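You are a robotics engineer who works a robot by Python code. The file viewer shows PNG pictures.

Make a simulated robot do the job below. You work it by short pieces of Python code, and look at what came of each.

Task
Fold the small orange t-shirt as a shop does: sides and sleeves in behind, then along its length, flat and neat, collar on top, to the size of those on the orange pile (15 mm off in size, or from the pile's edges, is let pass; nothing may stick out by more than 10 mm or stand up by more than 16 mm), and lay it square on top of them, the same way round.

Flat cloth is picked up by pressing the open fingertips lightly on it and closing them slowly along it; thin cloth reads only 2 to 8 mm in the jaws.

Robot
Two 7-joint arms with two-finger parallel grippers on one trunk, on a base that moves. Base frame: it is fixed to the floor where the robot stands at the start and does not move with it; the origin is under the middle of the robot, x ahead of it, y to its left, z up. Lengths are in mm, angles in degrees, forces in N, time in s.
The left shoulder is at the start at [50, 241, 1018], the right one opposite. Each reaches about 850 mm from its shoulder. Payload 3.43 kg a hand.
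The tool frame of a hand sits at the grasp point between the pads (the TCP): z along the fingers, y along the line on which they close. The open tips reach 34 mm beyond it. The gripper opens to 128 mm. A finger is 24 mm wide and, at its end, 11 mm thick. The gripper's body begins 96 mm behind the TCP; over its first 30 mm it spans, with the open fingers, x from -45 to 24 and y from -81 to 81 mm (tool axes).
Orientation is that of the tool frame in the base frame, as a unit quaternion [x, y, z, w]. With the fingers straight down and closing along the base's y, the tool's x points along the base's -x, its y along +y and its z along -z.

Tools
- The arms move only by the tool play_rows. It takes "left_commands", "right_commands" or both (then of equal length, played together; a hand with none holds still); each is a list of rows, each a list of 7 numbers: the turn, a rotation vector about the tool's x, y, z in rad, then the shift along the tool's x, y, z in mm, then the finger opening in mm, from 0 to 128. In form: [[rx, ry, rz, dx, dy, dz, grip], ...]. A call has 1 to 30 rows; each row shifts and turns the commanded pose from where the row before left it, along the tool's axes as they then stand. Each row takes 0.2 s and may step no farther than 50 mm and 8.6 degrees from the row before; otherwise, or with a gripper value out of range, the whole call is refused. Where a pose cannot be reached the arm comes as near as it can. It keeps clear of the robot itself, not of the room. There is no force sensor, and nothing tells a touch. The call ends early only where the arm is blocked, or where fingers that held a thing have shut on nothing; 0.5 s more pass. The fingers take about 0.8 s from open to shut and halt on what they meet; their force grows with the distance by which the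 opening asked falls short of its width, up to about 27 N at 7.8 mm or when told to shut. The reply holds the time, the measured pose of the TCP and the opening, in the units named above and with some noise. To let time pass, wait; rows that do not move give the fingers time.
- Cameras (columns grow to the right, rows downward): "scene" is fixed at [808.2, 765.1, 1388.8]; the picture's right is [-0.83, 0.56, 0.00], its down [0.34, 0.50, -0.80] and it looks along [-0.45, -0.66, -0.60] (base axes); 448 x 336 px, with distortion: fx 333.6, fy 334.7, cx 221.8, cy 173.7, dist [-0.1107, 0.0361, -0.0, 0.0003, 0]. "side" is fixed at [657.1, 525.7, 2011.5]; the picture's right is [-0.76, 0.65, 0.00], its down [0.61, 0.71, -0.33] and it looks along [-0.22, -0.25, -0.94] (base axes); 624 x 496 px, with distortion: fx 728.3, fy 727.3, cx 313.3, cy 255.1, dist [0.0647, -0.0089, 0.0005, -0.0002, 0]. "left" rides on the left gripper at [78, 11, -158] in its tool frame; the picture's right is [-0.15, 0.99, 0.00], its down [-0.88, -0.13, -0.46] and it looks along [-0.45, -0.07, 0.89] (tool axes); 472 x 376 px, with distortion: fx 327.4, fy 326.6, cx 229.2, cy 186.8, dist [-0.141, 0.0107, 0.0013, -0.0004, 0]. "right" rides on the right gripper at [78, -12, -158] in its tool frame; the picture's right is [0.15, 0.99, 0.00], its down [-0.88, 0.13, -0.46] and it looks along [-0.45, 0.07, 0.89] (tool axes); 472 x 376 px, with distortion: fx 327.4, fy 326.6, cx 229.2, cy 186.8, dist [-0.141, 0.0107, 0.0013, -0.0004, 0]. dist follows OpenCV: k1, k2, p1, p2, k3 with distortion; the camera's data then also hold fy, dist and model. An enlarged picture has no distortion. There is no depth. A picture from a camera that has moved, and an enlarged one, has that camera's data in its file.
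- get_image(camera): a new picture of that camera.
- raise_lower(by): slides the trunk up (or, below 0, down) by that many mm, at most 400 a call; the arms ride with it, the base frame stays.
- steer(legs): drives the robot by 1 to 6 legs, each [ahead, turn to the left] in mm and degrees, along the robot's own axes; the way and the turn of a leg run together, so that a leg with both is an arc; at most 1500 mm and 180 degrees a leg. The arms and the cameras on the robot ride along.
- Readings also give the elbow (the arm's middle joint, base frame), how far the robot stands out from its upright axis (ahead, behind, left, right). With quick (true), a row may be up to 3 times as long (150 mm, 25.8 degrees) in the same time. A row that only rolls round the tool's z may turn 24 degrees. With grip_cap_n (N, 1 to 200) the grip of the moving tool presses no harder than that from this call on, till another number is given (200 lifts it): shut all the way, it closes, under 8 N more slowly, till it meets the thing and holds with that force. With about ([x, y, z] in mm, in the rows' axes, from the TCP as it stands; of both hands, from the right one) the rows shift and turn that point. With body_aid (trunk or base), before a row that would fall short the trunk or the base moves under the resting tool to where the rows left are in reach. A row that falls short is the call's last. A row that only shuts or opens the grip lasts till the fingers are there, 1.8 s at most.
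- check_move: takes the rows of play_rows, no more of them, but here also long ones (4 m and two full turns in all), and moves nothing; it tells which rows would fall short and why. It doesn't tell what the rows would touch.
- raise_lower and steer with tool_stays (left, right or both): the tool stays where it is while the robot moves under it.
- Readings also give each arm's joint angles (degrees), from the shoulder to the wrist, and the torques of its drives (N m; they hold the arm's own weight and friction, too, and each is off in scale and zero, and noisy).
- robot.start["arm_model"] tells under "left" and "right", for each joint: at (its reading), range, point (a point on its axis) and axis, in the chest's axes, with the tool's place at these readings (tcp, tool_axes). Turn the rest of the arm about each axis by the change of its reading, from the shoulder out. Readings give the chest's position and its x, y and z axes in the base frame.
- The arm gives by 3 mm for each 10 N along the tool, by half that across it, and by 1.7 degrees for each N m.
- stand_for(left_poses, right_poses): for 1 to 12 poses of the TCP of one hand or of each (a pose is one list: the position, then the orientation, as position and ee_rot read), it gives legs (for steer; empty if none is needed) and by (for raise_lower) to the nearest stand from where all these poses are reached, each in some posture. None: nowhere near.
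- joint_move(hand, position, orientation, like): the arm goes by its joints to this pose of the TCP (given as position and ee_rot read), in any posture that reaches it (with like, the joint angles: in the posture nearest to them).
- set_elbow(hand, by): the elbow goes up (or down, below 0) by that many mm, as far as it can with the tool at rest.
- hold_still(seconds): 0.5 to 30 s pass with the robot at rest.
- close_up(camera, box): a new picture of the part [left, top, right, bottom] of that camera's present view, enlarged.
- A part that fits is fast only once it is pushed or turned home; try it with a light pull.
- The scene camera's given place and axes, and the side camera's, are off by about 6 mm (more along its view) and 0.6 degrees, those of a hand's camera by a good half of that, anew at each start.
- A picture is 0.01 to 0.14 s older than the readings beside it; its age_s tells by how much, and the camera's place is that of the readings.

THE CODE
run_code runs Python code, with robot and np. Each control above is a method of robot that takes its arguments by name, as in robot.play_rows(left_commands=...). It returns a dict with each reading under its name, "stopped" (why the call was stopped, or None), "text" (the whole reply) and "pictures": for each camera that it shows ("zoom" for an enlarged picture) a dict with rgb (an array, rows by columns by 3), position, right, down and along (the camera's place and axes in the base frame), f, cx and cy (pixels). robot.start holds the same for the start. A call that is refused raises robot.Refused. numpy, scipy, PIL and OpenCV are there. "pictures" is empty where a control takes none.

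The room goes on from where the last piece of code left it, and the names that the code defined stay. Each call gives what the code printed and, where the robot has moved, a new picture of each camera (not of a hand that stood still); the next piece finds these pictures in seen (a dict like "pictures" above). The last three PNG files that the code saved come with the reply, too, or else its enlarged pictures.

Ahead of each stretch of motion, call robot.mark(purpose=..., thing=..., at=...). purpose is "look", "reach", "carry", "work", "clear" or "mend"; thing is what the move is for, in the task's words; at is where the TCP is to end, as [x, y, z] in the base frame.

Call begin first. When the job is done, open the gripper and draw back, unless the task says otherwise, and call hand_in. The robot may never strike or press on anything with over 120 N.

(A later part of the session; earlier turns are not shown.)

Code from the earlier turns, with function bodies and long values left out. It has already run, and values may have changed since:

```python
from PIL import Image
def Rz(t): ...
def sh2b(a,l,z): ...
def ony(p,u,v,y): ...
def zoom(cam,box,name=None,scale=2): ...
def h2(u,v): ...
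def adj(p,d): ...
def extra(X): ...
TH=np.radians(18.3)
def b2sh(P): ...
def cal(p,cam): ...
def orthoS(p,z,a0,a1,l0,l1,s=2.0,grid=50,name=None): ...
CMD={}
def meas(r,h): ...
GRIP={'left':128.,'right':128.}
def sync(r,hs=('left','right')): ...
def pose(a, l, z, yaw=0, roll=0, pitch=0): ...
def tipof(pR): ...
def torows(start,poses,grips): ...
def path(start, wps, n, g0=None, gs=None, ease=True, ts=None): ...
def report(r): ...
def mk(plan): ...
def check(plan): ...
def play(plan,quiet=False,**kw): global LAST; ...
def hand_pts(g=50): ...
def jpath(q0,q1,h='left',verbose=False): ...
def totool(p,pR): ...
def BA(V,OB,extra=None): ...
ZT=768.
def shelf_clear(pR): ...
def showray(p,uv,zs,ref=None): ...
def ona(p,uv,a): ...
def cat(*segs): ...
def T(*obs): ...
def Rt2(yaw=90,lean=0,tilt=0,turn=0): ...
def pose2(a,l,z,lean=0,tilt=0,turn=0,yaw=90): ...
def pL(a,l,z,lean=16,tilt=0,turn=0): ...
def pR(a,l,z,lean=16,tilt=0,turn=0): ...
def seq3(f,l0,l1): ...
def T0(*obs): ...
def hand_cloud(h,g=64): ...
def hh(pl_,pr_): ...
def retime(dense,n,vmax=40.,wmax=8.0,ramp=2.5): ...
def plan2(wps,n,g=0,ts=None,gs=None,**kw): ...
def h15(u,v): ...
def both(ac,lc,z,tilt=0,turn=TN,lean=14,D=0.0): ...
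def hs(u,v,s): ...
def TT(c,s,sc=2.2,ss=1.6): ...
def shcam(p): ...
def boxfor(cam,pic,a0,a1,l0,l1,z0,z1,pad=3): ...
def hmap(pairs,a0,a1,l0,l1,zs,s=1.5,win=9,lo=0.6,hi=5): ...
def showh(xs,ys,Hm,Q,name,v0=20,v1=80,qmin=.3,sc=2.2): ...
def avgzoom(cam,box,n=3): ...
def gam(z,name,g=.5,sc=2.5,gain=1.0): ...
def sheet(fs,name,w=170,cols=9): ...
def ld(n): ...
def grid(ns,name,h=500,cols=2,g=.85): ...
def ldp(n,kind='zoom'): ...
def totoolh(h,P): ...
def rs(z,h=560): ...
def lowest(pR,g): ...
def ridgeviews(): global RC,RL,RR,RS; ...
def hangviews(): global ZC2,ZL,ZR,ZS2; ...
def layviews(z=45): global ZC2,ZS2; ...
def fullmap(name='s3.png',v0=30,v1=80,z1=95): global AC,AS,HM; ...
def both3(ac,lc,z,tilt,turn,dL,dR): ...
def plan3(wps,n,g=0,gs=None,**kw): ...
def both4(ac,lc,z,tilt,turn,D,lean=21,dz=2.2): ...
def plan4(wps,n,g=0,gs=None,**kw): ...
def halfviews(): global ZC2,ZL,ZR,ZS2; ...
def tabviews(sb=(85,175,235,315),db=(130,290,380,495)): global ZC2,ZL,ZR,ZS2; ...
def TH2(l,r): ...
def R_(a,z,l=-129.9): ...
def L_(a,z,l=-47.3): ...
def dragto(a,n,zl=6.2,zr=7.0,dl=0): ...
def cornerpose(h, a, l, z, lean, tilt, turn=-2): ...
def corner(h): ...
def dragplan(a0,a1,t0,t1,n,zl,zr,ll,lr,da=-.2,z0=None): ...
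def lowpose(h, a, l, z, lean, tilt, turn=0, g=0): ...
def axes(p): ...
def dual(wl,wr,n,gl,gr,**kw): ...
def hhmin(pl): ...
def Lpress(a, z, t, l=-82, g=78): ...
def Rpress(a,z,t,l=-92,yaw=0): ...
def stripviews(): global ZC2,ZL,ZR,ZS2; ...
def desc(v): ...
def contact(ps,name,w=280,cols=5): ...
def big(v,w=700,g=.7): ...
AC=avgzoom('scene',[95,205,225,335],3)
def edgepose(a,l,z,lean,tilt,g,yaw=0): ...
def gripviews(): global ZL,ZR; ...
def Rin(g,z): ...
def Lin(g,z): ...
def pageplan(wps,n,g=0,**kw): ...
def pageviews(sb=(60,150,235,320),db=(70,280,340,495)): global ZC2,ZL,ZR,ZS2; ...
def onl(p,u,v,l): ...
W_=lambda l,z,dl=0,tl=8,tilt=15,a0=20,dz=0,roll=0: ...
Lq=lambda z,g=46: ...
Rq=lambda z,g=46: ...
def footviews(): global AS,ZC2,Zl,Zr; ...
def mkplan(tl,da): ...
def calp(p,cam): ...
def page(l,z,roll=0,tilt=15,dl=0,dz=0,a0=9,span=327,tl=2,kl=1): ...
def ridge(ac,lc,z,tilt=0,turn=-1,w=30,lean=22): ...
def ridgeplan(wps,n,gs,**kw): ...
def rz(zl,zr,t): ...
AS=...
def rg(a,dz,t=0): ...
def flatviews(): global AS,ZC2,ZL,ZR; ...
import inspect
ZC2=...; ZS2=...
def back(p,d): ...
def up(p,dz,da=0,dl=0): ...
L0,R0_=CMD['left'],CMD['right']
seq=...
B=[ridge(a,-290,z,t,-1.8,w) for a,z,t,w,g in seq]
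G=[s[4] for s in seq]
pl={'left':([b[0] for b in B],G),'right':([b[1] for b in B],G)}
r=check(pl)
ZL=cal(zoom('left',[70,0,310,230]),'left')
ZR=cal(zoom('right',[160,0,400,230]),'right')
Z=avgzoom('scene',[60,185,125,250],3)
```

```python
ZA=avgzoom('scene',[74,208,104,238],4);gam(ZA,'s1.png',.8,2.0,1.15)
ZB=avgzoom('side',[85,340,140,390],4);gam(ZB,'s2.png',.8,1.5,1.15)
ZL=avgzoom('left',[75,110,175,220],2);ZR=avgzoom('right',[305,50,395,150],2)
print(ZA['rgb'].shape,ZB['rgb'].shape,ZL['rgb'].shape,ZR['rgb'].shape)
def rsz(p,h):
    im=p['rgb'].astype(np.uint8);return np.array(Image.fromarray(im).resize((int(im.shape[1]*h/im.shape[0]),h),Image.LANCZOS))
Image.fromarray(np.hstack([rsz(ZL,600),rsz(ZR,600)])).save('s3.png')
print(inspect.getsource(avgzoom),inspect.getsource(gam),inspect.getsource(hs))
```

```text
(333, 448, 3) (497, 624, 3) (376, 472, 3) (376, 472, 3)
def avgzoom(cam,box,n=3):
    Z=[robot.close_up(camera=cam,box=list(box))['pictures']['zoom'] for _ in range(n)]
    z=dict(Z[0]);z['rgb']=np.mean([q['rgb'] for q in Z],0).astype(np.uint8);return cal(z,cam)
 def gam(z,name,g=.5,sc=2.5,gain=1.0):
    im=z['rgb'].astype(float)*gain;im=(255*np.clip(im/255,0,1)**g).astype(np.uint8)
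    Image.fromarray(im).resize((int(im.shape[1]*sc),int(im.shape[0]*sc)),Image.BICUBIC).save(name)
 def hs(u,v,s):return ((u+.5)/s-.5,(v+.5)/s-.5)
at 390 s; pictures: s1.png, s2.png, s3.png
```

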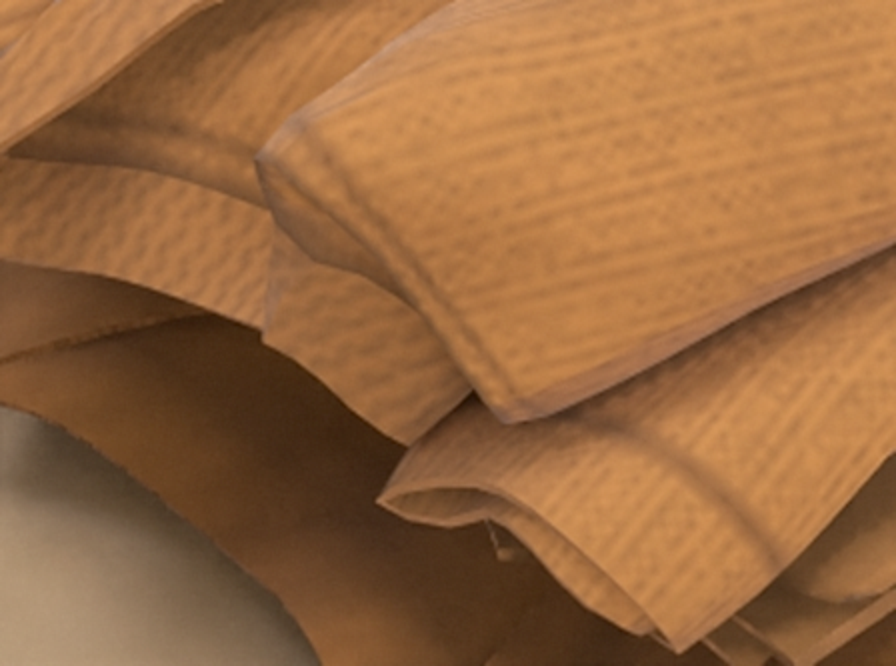

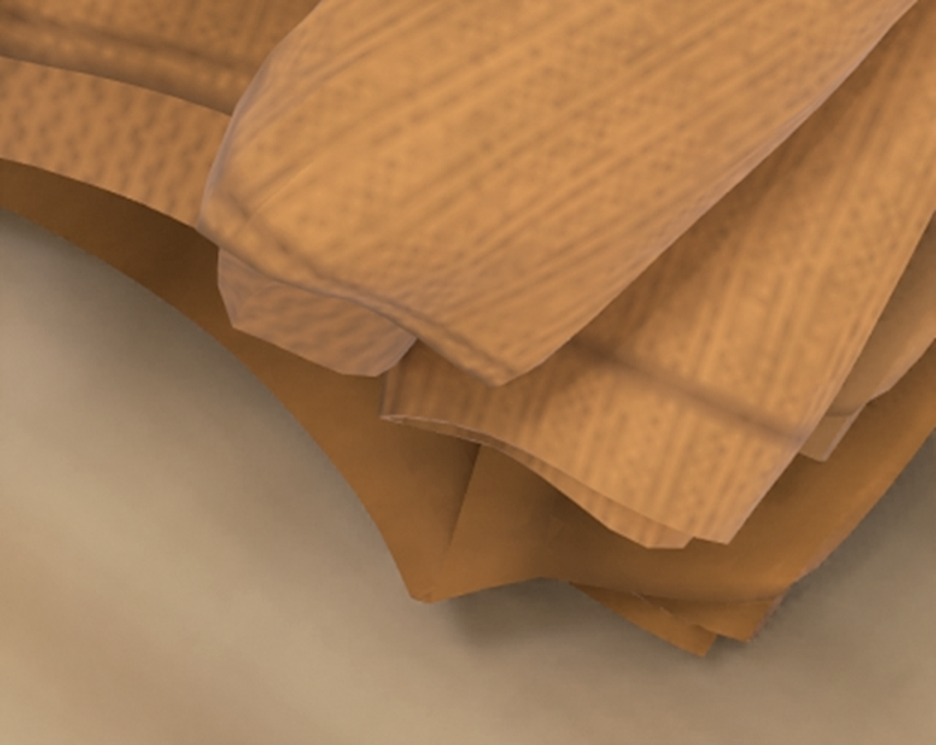

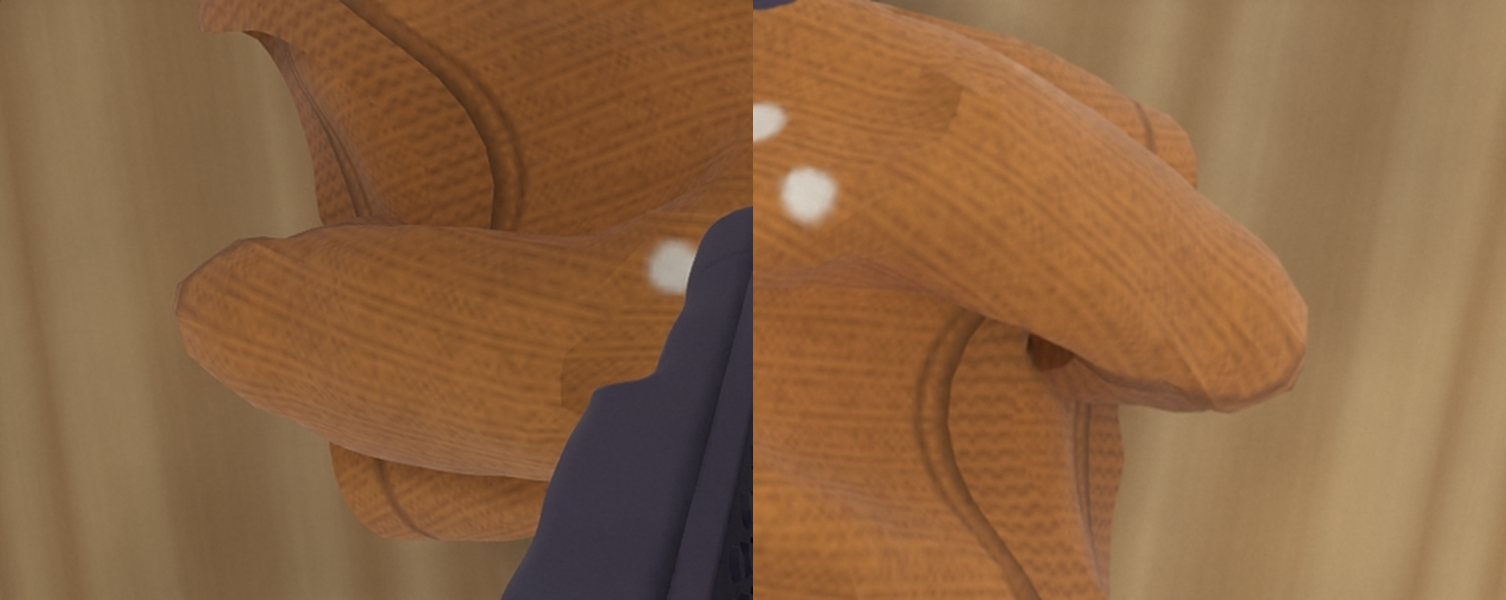

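```python
def TAB(c,s):return T0((ZA,*hs(*c,2.0)),(ZB,*hs(*s,1.5)))
for n,(c,s) in {'A crest':((258,160),(200,225)),'B outer':((510,420),(497,385)),'C rib corner':((265,340),(233,325)),'D rib left':((410,445),(375,375)),'E hemflap':((378,502),(383,417)),'F hemleft':((680,652),(728,543)),'mid seam':((400,290),(350,297))}.items():
    print(n,TAB(c,s))
kk=600/376
def uvR(u,v):return hs(u-753,v,kk)
def projS(p,a,l,z):
    X=sh2b(a,l,ZT+z)-np.array(p['position']);d=X@np.array(p['along'])
    return np.array([p['cx']+p['f']*(X@np.array(p['right']))/d,p['cy']+p['f']*(X@np.array(p['down']))/d])
for n,q in {'A':TAB((258,160),(200,225))[0],'C':TAB((265,340),(233,325))[0],'D':TAB((410,445),(375,375))[0]}.items():
    print(n,(projS(ZR,*q)*kk+[753,0]).round(),(projS(ZL,*q)*kk).round())
for c in [(300,250),(315,262),(380,280),(272,215)]:
    for r_ in [(1225,410),(1290,385),(1120,402)]:
        print(c,r_,T0((ZA,*hs(*c,2.0)),(ZR,*uvR(*r_))))
```

```text
A crest (array([ 197.9, -271.4,   77.1]), array([0.1, 0.1]))
B outer (array([ 194.3, -241. ,   52.9]), array([0.8, 0.8]))
C rib corner (array([ 204.6, -269.4,   55.7]), array([0.1, 0.1]))
D rib left (array([ 199.8, -256.2,   43.5]), array([1.2, 1.2]))
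E hemflap (array([ 204.3, -254.9,   39.3]), array([0.1, 0.1]))
F hemleft (array([ 195.4, -214.8,   34.4]), array([0.5, 0.5]))
mid seam (array([ 194.8, -257. ,   63.4]), array([0.9, 0.9]))
A [1278.  390.] [194. 260.]
C [1206.  393.] [266. 269.]
D [1148.  326.] [343. 326.]
(300, 250) (1225, 410) (array([ 198.2, -272.5,   63.8]), array([2.1, 2.1]))
(300, 250) (1290, 385) (array([ 202.3, -266.2,   71.9]), array([4.2, 4.2]))
(300, 250) (1120, 402) (array([ 190.7, -276.5,   52.4]), array([4.9, 4.9]))
(315, 262) (1225, 410) (array([ 198.2, -271.7,   62.9]), array([3.1, 3.1]))
(315, 262) (1290, 385) (array([ 202.3, -265.5,   71. ]), array([5.1, 5.1]))
(315, 262) (1120, 402) (array([ 190.7, -275.8,   51.4]), array([3.9, 3.9]))
(380, 280) (1225, 410) (array([ 195.9, -269.3,   61.5]), array([6.6, 6.6]))
(380, 280) (1290, 385) (array([ 200.1, -263.1,   69.7]), array([8.6, 8.6]))
(380, 280) (1120, 402) (array([ 188.5, -273.4,   49.9]), array([0.3, 0.3]))
(272, 215) (1225, 410) (array([ 197.4, -274.3,   66.5]), array([0., 0.]))
(272, 215) (1290, 385) (array([ 201.5, -268.1,   74.5]), array([2.1, 2.1]))
(272, 215) (1120, 402) (array([ 189.9, -278.3,   55.3]), array([7., 7.]))
at 390 s; pictures: none, as the robot has not moved
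```

```python
LN=17
wl=[pL(70,-250,116,20,16,-2),pL(140,-264,108,LN,6,3),pL(168,-268,94,LN,2,5),pL(169,-268,80,LN,2,5)]
wr=[pR(66,-340,116,20,16,-2),pR(134,-346,104,LN,6,-2),pR(160,-348,86,LN,2,-2),pR(161,-348,70,LN,2,-2)]
plA=dual(wl,wr,13,[24,22,20,20],[28,27,27,27])
r=check(plA);print(hhmin(plA))
sv=dict(CMD),dict(GRIP)
for h in plA:CMD[h]=plA[h][0][-1];GRIP[h]=plA[h][1][-1]
wl2=[pL(169,-266,70,LN,2,5),pL(169,-256,64,LN,2,3.5),pL(168.5,-241,60.5,LN,2,0),pL(168,-226,59,LN,2,-3)]
wr2=[pR(161,-348,62,LN,2,-2),pR(161,-350,58,LN,2,-2),pR(161,-354,57.5,LN,2,-2),pR(161,-359,57.5,LN,2,-2)]
# where do the two fingertips go?
for p in wl2:
    P=b2sh(p[0]+np.array([[0,y,34] for y in(-15.5,15.5)])@p[1].T);P[:,2]-=ZT;print(P.round(1).tolist(),lowest(p,20))
for p in wr2:print(lowest(p,27))
CMD.update(sv[0]);GRIP.update(sv[1])
```

```text
left_commands 13 max step 18.2 3.1
right_commands 13 max step 18.0 3.2
every row is in reach
15
[[184.4, -264.6, 70.5], [153.6, -267.4, 69.5]] [ 147.2 -256.4   65.8]
[[184.5, -255.1, 64.5], [153.5, -256.9, 63.5]] [ 147.5 -245.8   59.8]
[[184.0, -241.0, 61.0], [153.0, -241.0, 60.0]] [ 147.6 -229.5   56.3]
[[183.5, -226.8, 59.5], [152.5, -225.2, 58.5]] [ 147.8 -213.4   54.8]
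[ 136.3 -358.6   57.6]
[ 136.3 -360.6   53.6]
[ 136.3 -364.6   53.1]
[ 136.3 -369.6   53.1]
at 390 s; pictures: scene, side
```

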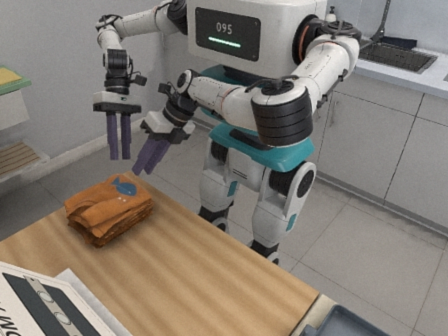

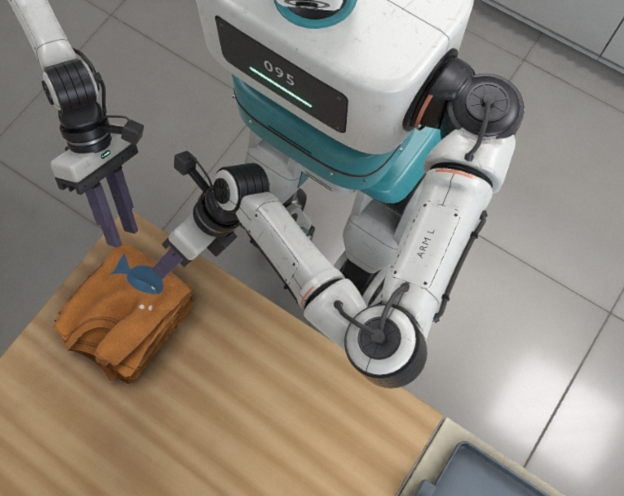

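```python
LN=21
wl=[pL(70,-250,116,22,16,-2),pL(140,-264,106,LN,6,-3),pL(168,-268,94,LN,1,-4),pL(169,-268,81,LN,0,-4)]
wr=[pR(66,-340,116,22,16,-2),pR(134,-346,102,LN,6,-2),pR(160,-348,86,LN,1,-2),pR(161,-348,72,LN,0,-2)]
wl2=[pL(169,-266,71,LN,0,-4),pL(169,-256,65,LN,0,-2),pL(168.5,-241,61.5,LN,0,1.5),pL(168,-227,60,LN,0,4)]
wr2=[pR(161,-348,63,LN,0,-2),pR(161,-350,59,LN,0,-2),pR(161,-354,58,LN,0,-2),pR(161,-359,58,LN,0,-2)]
plA=dual(wl,wr,12,[24,22,20,20],[28,27,27,27])
sv=dict(CMD),dict(GRIP)
for h in plA:CMD[h]=plA[h][0][-1];GRIP[h]=plA[h][1][-1]
ts=np.array([0,.2,.45,.73,1.])
plB={'left':path(CMD['left'],wl2,12,20,[20]*4,True,ts),'right':path(CMD['right'],wr2,12,27,[27]*4,True,ts)}
CMD.update(sv[0]);GRIP.update(sv[1])
pl={h:cat(plA[h],plB[h]) for h in plA}
r=check(pl);print(hhmin(pl),[round(hh(a,b)) if np.isscalar(hh(a,b)) else hh(a,b) for a,b in zip(pl['left'][0],pl['right'][0])])
for a,b in zip(plB['left'][0],plB['right'][0]):print(tipof(a).round(1),tipof(b).round(1))
```

```text
left_commands 24 max step 20.1 3.3
right_commands 24 max step 19.8 3.3
every row is in reach
50 [67, 67, 67, 65, 62, 57, 53, 51, 50, 50, 50, 50, 50, 50, 51, 52, 58, 66, 75, 83, 90, 94, 97, 99]
[ 169.  -268.    79.6] [ 161.  -348.    70.6]
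[ 169.  -267.7   77.3] [ 161.  -348.    68.5]
[ 169.  -267.    73.8] [ 161.  -348.    65.3]
[ 169.  -265.4   70.1] [ 161.  -348.    62.3]
[ 169.  -260.5   66.8] [ 161.  -349.    59.9]
[ 169.  -253.6   64.2] [ 161.  -350.6   58.7]
[ 168.7 -245.8   62.3] [ 161.  -352.6   58.1]
[ 168.4 -238.9   61.2] [ 161.  -354.7   58. ]
[ 168.2 -233.7   60.5] [ 161.  -356.4   58. ]
[ 168.1 -230.2   60.2] [ 161.  -357.7   58. ]
[ 168.  -228.2   60.1] [ 161.  -358.5   58. ]
[ 168. -227.   60.] [ 161. -359.   58.]
at 390 s; pictures: scene, side
```

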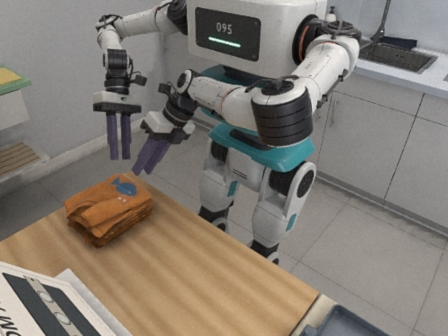

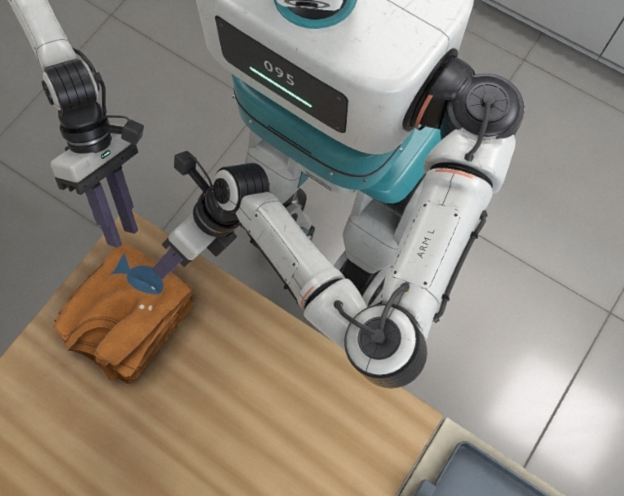

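```python
robot.mark(purpose='reach',thing='shoulders of the small orange t-shirt',at=list(map(float,plA['left'][0][-1][0])))
play(plA,quiet=True)
robot.mark(purpose='work',thing='shoulders of the small orange t-shirt',at=list(map(float,plB['left'][0][-1][0])))
play(plB)
def shviews():
    global ZC2,ZS2,ZL,ZR
    ZC2=avgzoom('scene',[45,160,175,265],2);gam(ZC2,'s1.png',.9,2.2,1.1)
    ZS2=avgzoom('side',[25,235,205,400],2);gam(ZS2,'s2.png',.9,1.6,1.1)
    ZL=avgzoom('left',[100,0,400,280],1);ZR=avgzoom('right',[70,0,370,280],1)
    Image.fromarray(np.hstack([rsz(ZL,600),rsz(ZR,600)])).save('s3.png')
shviews()
```

```text
left tip [ 168.  -226.    58.5] err [-0.2  1.1 -1.5] rot [-0.2 -0.3 -0.1] gap 19.2 q [ 79.  14. -96.  73. -90.  59. -24.] tq [14.04, 0.11, 9.87, 1.37, 0.09, -0.28, -0.01]
right tip [ 161.3 -359.    57.1] err [ 0.3  0.  -0.8] rot [-0.1 -0.1  0.2] gap 26.9 q [ 61.  39. -66.  77. -94.  79. -61.] tq [13.98, 1.64, 5.86, 1.54, 0.39, -0.03, 0.03]
clock 395.7 stopped None chest [208.9, 61.8, 1199.7] [209.6, 61.7, 13.8]
at 396 s; pictures: scene, right, left, side, s1.png, s2.png, s3.png
```

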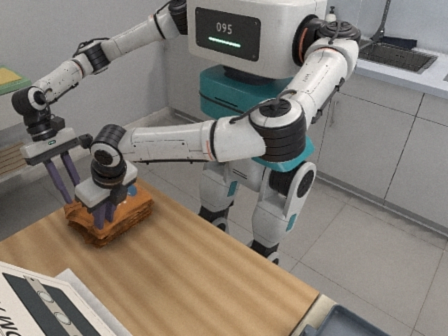

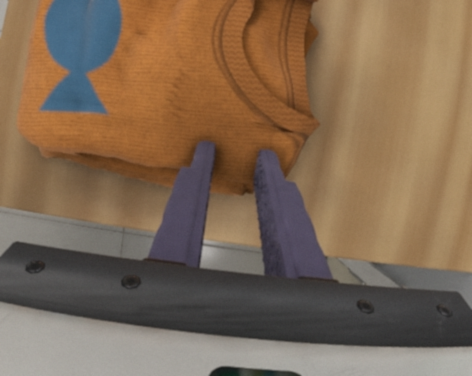

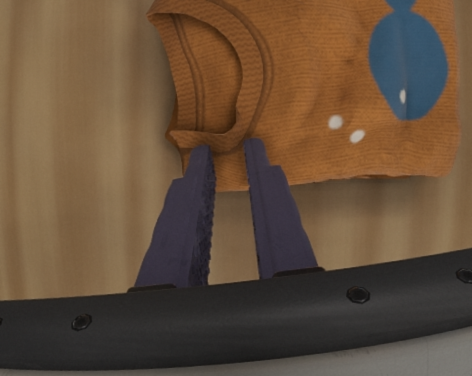

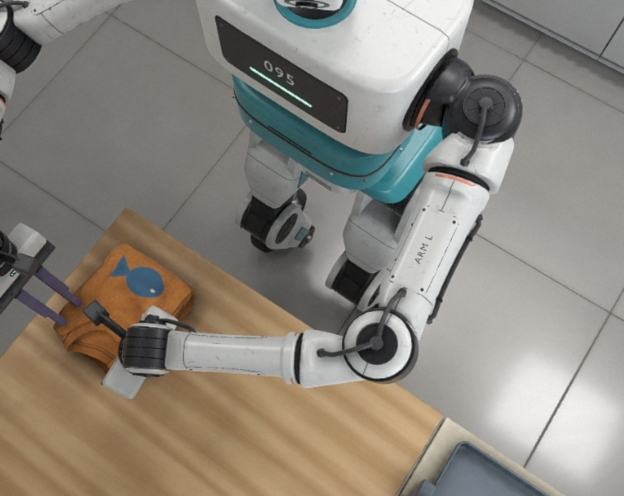

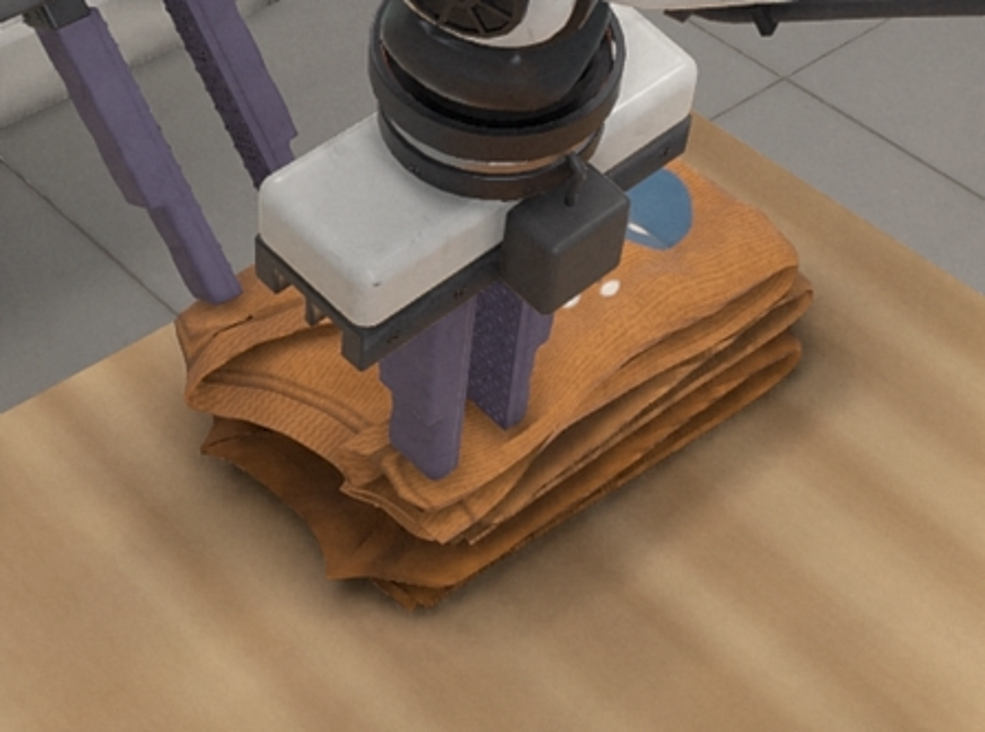

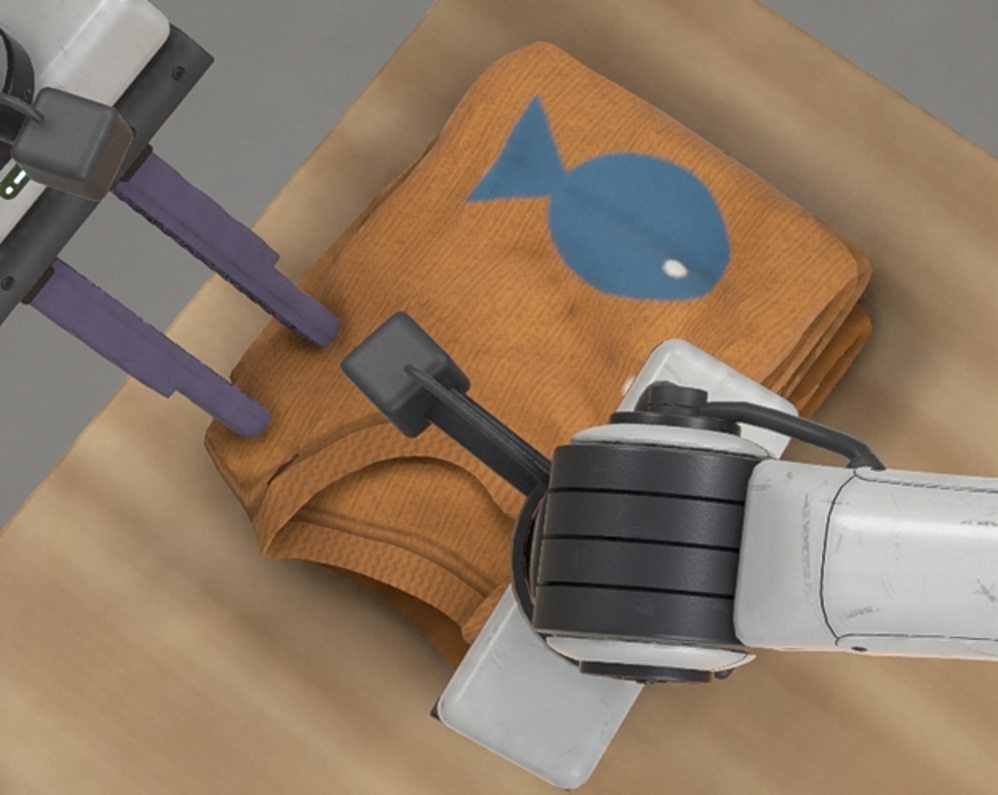

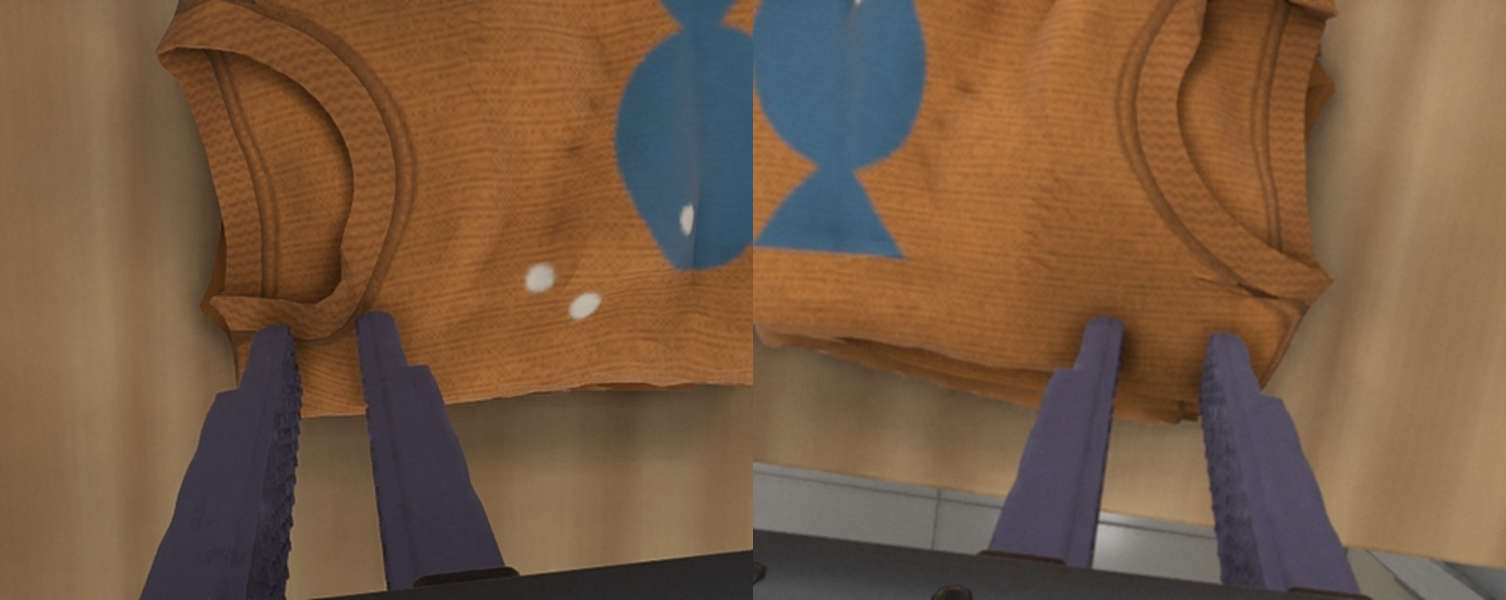

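```python
ZL=avgzoom('left',[120,0,472,280],2);ZR=avgzoom('right',[0,0,352,280],2)
rows=[]
for z in (52,):
    rows.append(np.hstack([orthoS(p,ZT+z,0,230,-405,-185,2.3,20) for p in (ZL,ZR,ZS2)]))
Image.fromarray(np.vstack(rows)).save('s3.png')
Z=avgzoom('scene',[70,195,130,250],3);gam(Z,'s1.png',.85,2.2,1.1)
print(TT((186,404),(265,556),2.2,1.6),TT((175,318),(205,438),2.2,1.6))
for a,l,z in [(190,-208,50),(190,-208,35),(150,-208,50),(100,-208,50)]:print(a,l,z,(projS(Z,a,l,z)*2.2).round())
```

```text
(array([ 215.4, -327.8,   44.2]), array([0.3, 0.3])) (array([ 193.1, -370.6,   46.3]), array([0.6, 0.6]))
190 -208 50 [514. 504.]
190 -208 35 [532. 562.]
150 -208 50 [697. 379.]
100 -208 50 [909. 232.]
at 396 s; pictures: s3.png, s1.png
```

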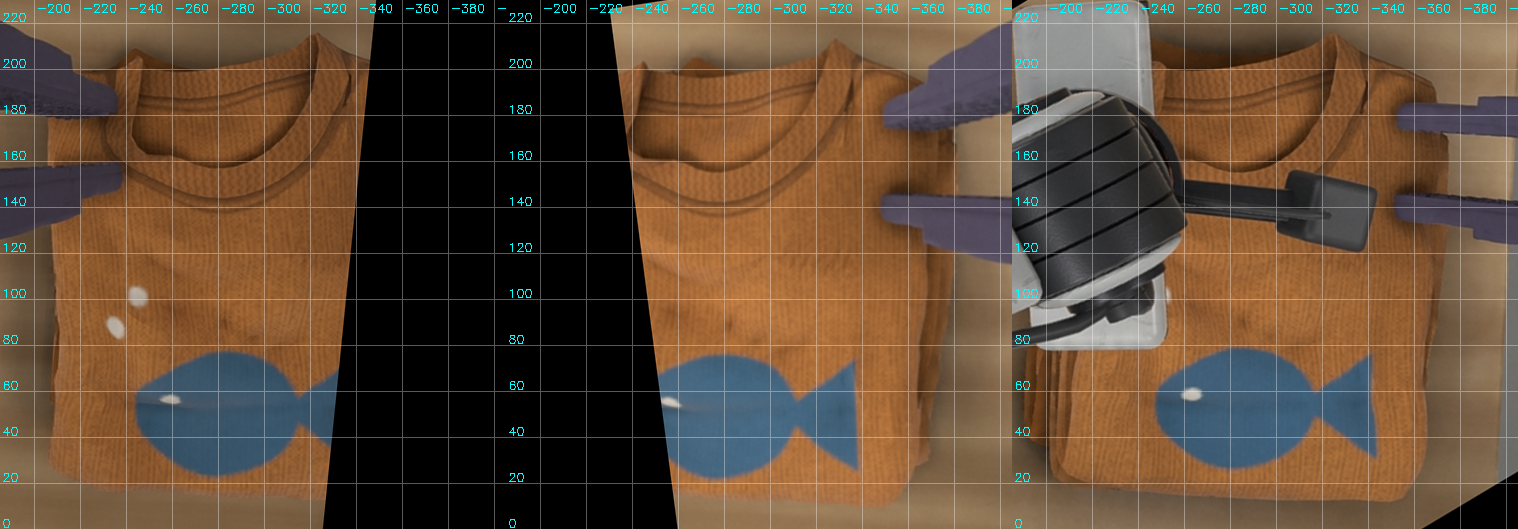

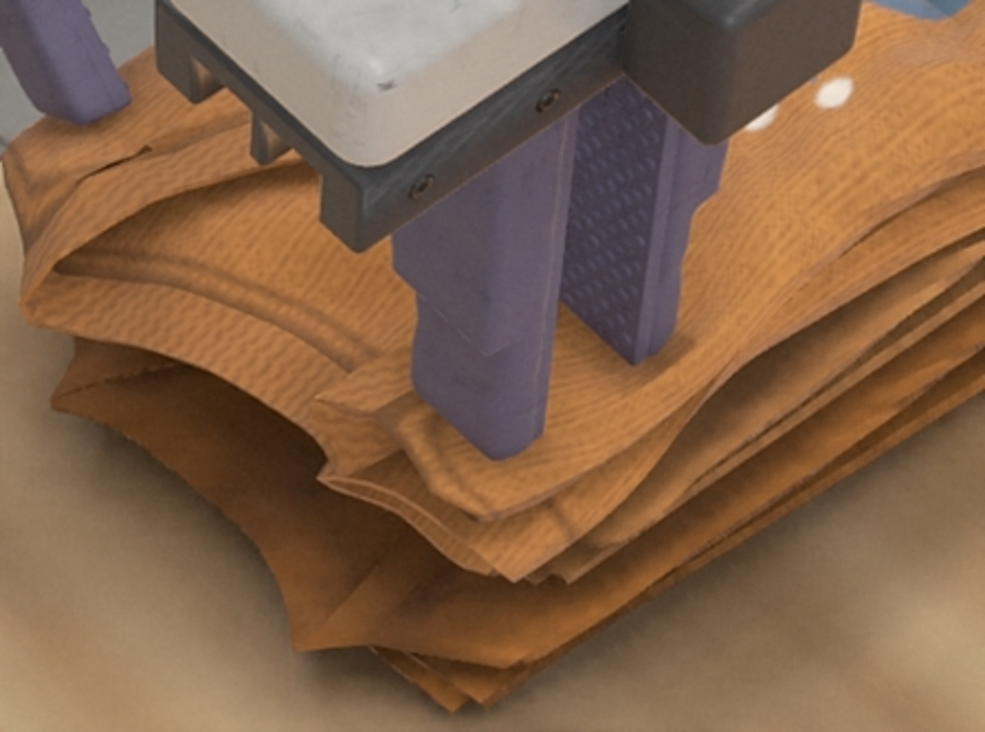

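```python
plC={'left':([pL(168,-227.5,60,LN,0,4),pL(168,-228.5,60,LN,0,4),pL(168,-229,60,LN,0,4)],[20]*3),
     'right':([pR(161,-361,57,LN,0,-2),pR(161,-363.5,56.5,LN,0,-2),pR(161,-365,56.5,LN,0,-2)],[27]*3)}
sv=dict(CMD),dict(GRIP)
for h in plC:CMD[h]=plC[h][0][-1]
wl=[pL(168,-229,74,LN,0,4),pL(158,-229,100,LN,3,3),pL(90,-230,128,21,14,0),pL(15,-232,135,20,24,-2)]
wr=[pR(161,-365,71,LN,0,-2),pR(152,-364,98,LN,3,-2),pR(88,-356,128,21,14,-2),pR(15,-348,135,20,24,-2)]
plD=dual(wl,wr,12,[20]*4,[27]*4)
CMD.update(sv[0]);GRIP.update(sv[1])
pl={h:cat(plC[h],plD[h]) for h in plC}
r=check(pl);print(hhmin(pl))
if 'every row is in reach' in r['text'] and hhmin(pl)>=24:
    robot.mark(purpose='work',thing='shoulders of the small orange t-shirt',at=list(map(float,plC['right'][0][-1][0])))
    play(plC,quiet=True)
    robot.mark(purpose='clear',thing='small orange t-shirt',at=list(map(float,plD['left'][0][-1][0])))
    play(plD)
    layviews(52);fullmap(v0=30,v1=90,z1=100)
```

```text
left_commands 15 max step 22.7 3.4
right_commands 15 max step 22.5 3.3
every row is in reach
77
left tip [  14.8 -231.4  133.7] err [-0.3  0.5 -1.3] rot [ 0.2 -0.1  0.2] gap 19.2 q [  91.   16. -104.  126. -129.   71.   28.] tq [10.4, 1.14, 9.0, 1.6, -0.45, -0.11, 0.04]
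right tip [  14.9 -348.6  133.8] err [-0.1 -0.6 -1.2] rot [-0.  -0.1  0.1] gap 26.9 q [  50.   74.  -64.  140. -117.   61.  -31.] tq [6.47, 3.24, 5.21, 0.87, -0.05, -0.41, -0.02]
clock 399.5 stopped None chest [208.9, 61.5, 1198.1] [209.6, 61.7, 13.8]
at 399 s; pictures: scene, right, left, side, s1.png, s2.png, s3.png
```

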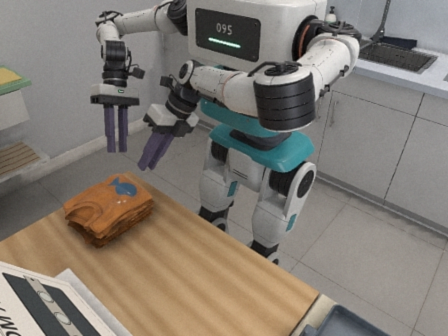

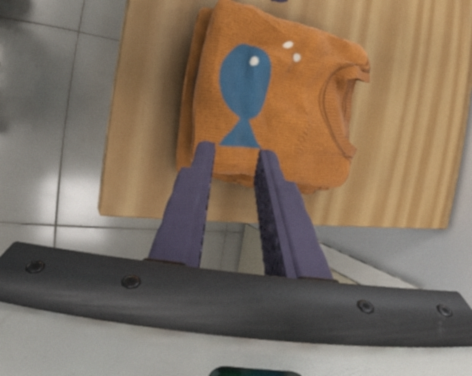

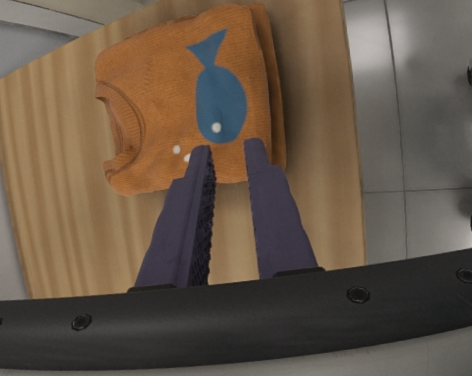

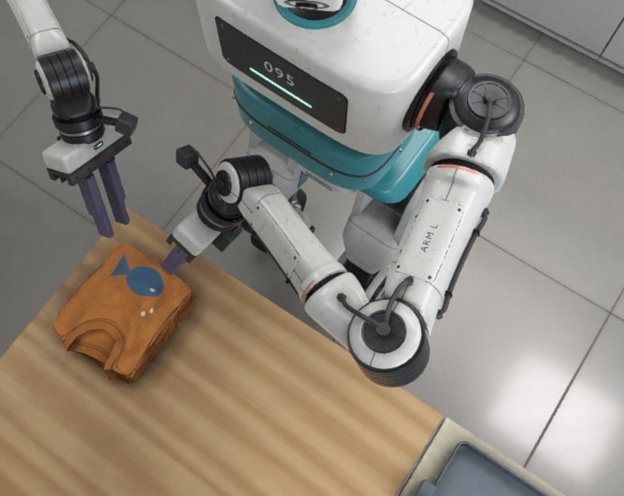

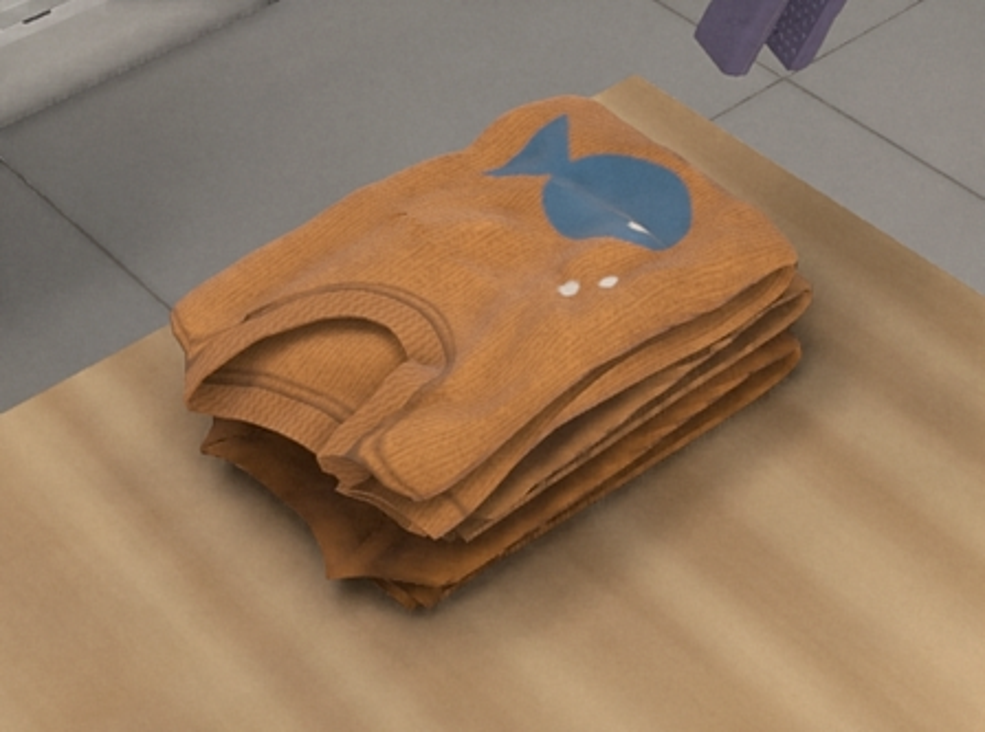

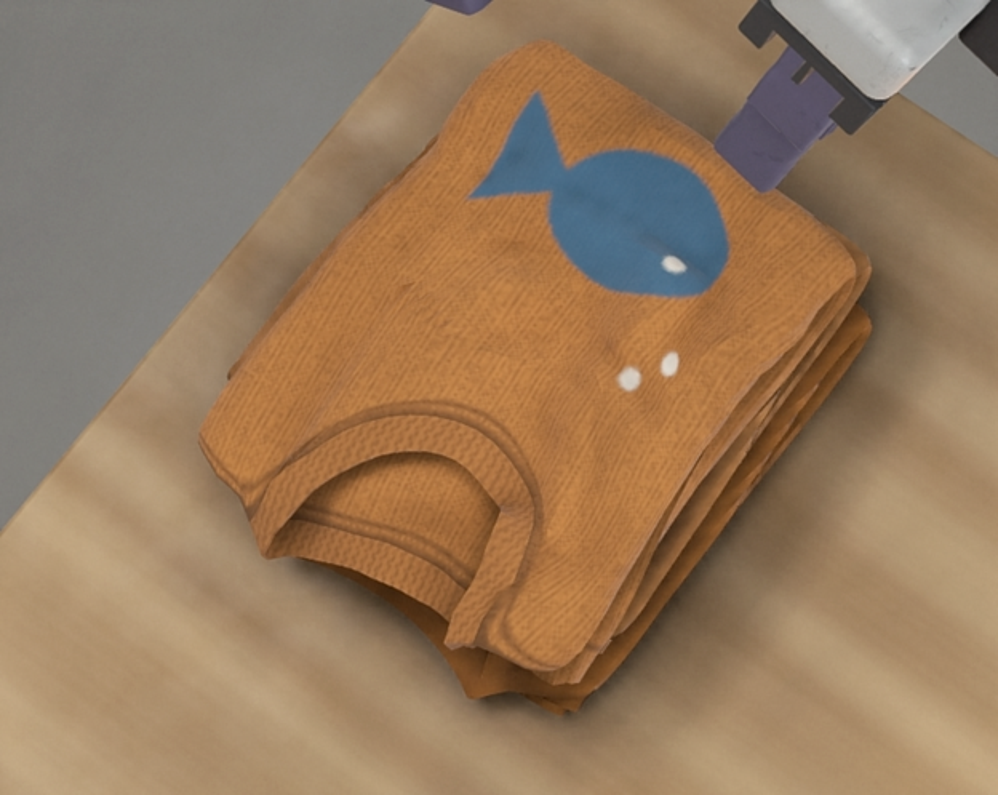

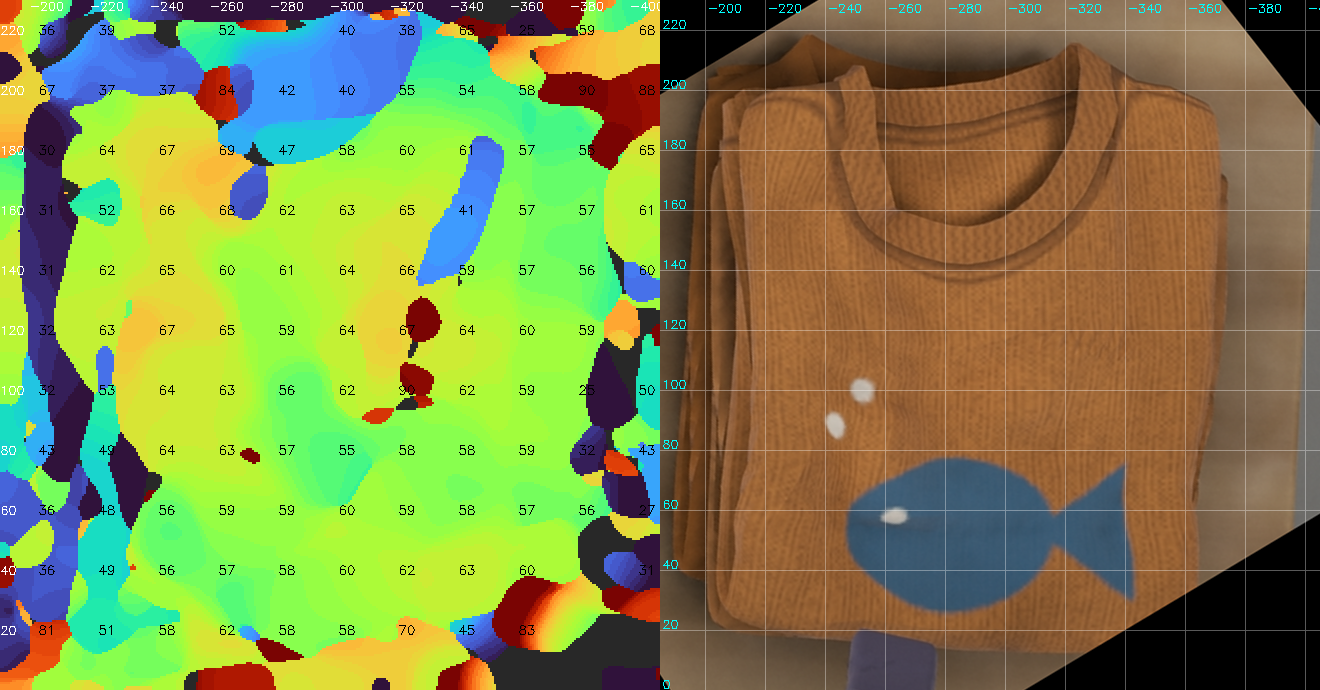

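```python
for n,(c,s) in {'rtip':((186,405),(268,557)),'ltip':((321,465),(446,645)),'rsh':((170,314),(198,438)),'lsh':((418,502),(560,670)),'hem_l':((436,539),(575,683)),'bub1':((568,289),(629,379)),'bub2':((607,283),(669,364)),'tail1':((568,115),(538,91)),'tail2':((484,175),(469,198)),'lowtipL':((331,578),(474,698))}.items():
    print(n,TT(c,s,2.2,1.6))
ZL=avgzoom('left',[80,0,300,210],3);ZR=avgzoom('right',[165,0,385,205],3)
Image.fromarray(np.hstack([rsz(ZL,600),rsz(ZR,600)])).save('s2.png')
xs,ys,Hm,Q,_=hmap([(ZL,ZR)],0,230,-405,-185,np.arange(30,85,.5),win=11)
xs2,ys2,Hm2,Q2,_=hmap([(ZL,ZR),(AS,AC),(AS,ZL),(AS,ZR)],0,230,-405,-185,np.arange(30,85,.5),win=11)
Image.fromarray(np.hstack([showh(xs,ys,Hm,Q,None,45,75,.2,2.0),showh(xs2,ys2,Hm2,Q2,None,45,75,.15,2.0)])).save('s3.png')
```

```text
rtip (array([ 215.5, -326.8,   44.5]), array([0.6, 0.6]))
ltip (array([ 207.8, -251.5,   55.4]), array([0.4, 0.4]))
rsh (array([ 194.2, -371.5,   48.6]), array([0.4, 0.4]))
lsh (array([ 195. , -215.1,   50.4]), array([0., 0.]))
hem_l (array([ 194.9, -212.9,   32.9]), array([1., 1.]))
bub1 (array([ 101.1, -249.6,   63.6]), array([0.1, 0.1]))
bub2 (array([  89.7, -240.9,   63.5]), array([0.3, 0.3]))
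tail1 (array([  31. , -339.6,   61.2]), array([0.1, 0.1]))
tail2 (array([  75.2, -338.2,   57.8]), array([0.4, 0.4]))
lowtipL (array([ 218. , -248.5,    8.4]), array([0.2, 0.2]))
at 399 s; pictures: s2.png, s3.png
```

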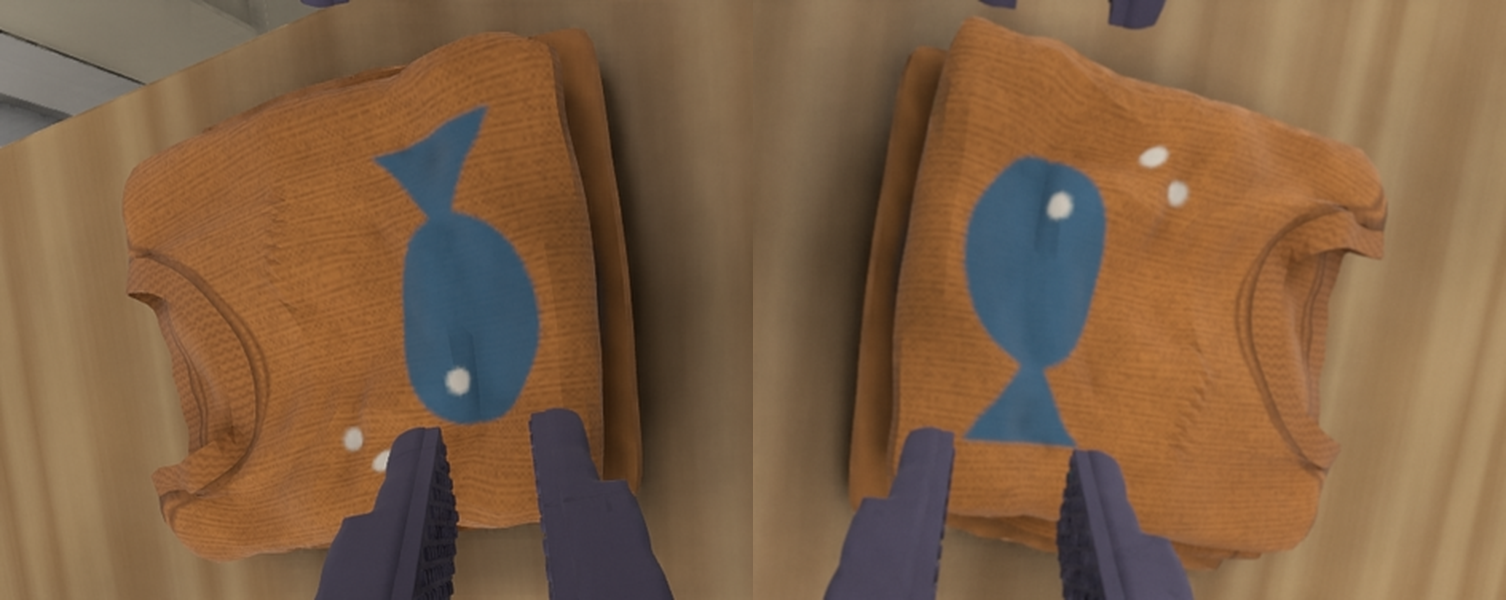

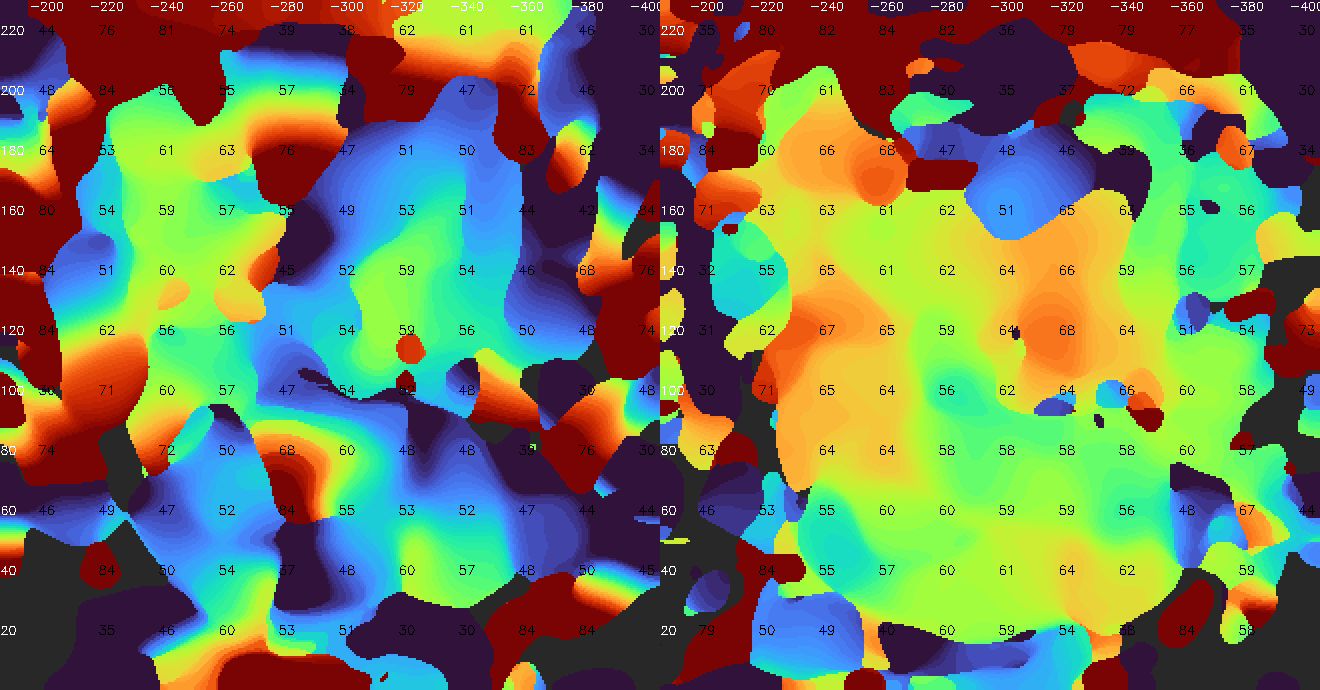

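```python
ZA=avgzoom('scene',[88,188,160,242],4);gam(ZA,'s1.png',.8,2.4,1.15)
S0={c:cal(dict(robot.start['pictures'][c]),c) for c in ('side','scene')}
ims=[orthoS(S0['side'],ZT+30,-10,240,-405,-185,2.4,20),orthoS(ZS2,ZT+30,-10,240,-405,-185,2.4,20)]
Image.fromarray(np.hstack(ims)).save('s2.png')
Image.fromarray(np.hstack([orthoS(p,ZT+z,-10,240,-405,-185,2.2,20) for p,z in ((ZL,48),(ZR,48),(ZS2,52))])).save('s3.png')
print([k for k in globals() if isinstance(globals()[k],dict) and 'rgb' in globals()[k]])
```

```text
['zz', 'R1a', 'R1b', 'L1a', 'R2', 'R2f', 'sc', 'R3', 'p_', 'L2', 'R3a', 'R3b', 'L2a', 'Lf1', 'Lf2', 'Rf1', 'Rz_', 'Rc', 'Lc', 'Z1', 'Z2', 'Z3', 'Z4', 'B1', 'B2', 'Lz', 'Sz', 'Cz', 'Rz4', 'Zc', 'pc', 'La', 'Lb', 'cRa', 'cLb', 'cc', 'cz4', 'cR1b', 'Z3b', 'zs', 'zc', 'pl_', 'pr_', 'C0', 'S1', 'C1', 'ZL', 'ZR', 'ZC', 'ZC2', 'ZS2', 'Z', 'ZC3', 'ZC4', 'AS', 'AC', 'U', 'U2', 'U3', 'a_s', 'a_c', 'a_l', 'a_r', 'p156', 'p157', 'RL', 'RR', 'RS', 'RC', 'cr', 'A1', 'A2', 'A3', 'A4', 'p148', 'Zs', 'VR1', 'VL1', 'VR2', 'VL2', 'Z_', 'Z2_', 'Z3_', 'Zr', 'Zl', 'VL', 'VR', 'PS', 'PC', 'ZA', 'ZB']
at 399 s; pictures: s1.png, s2.png, s3.png
```

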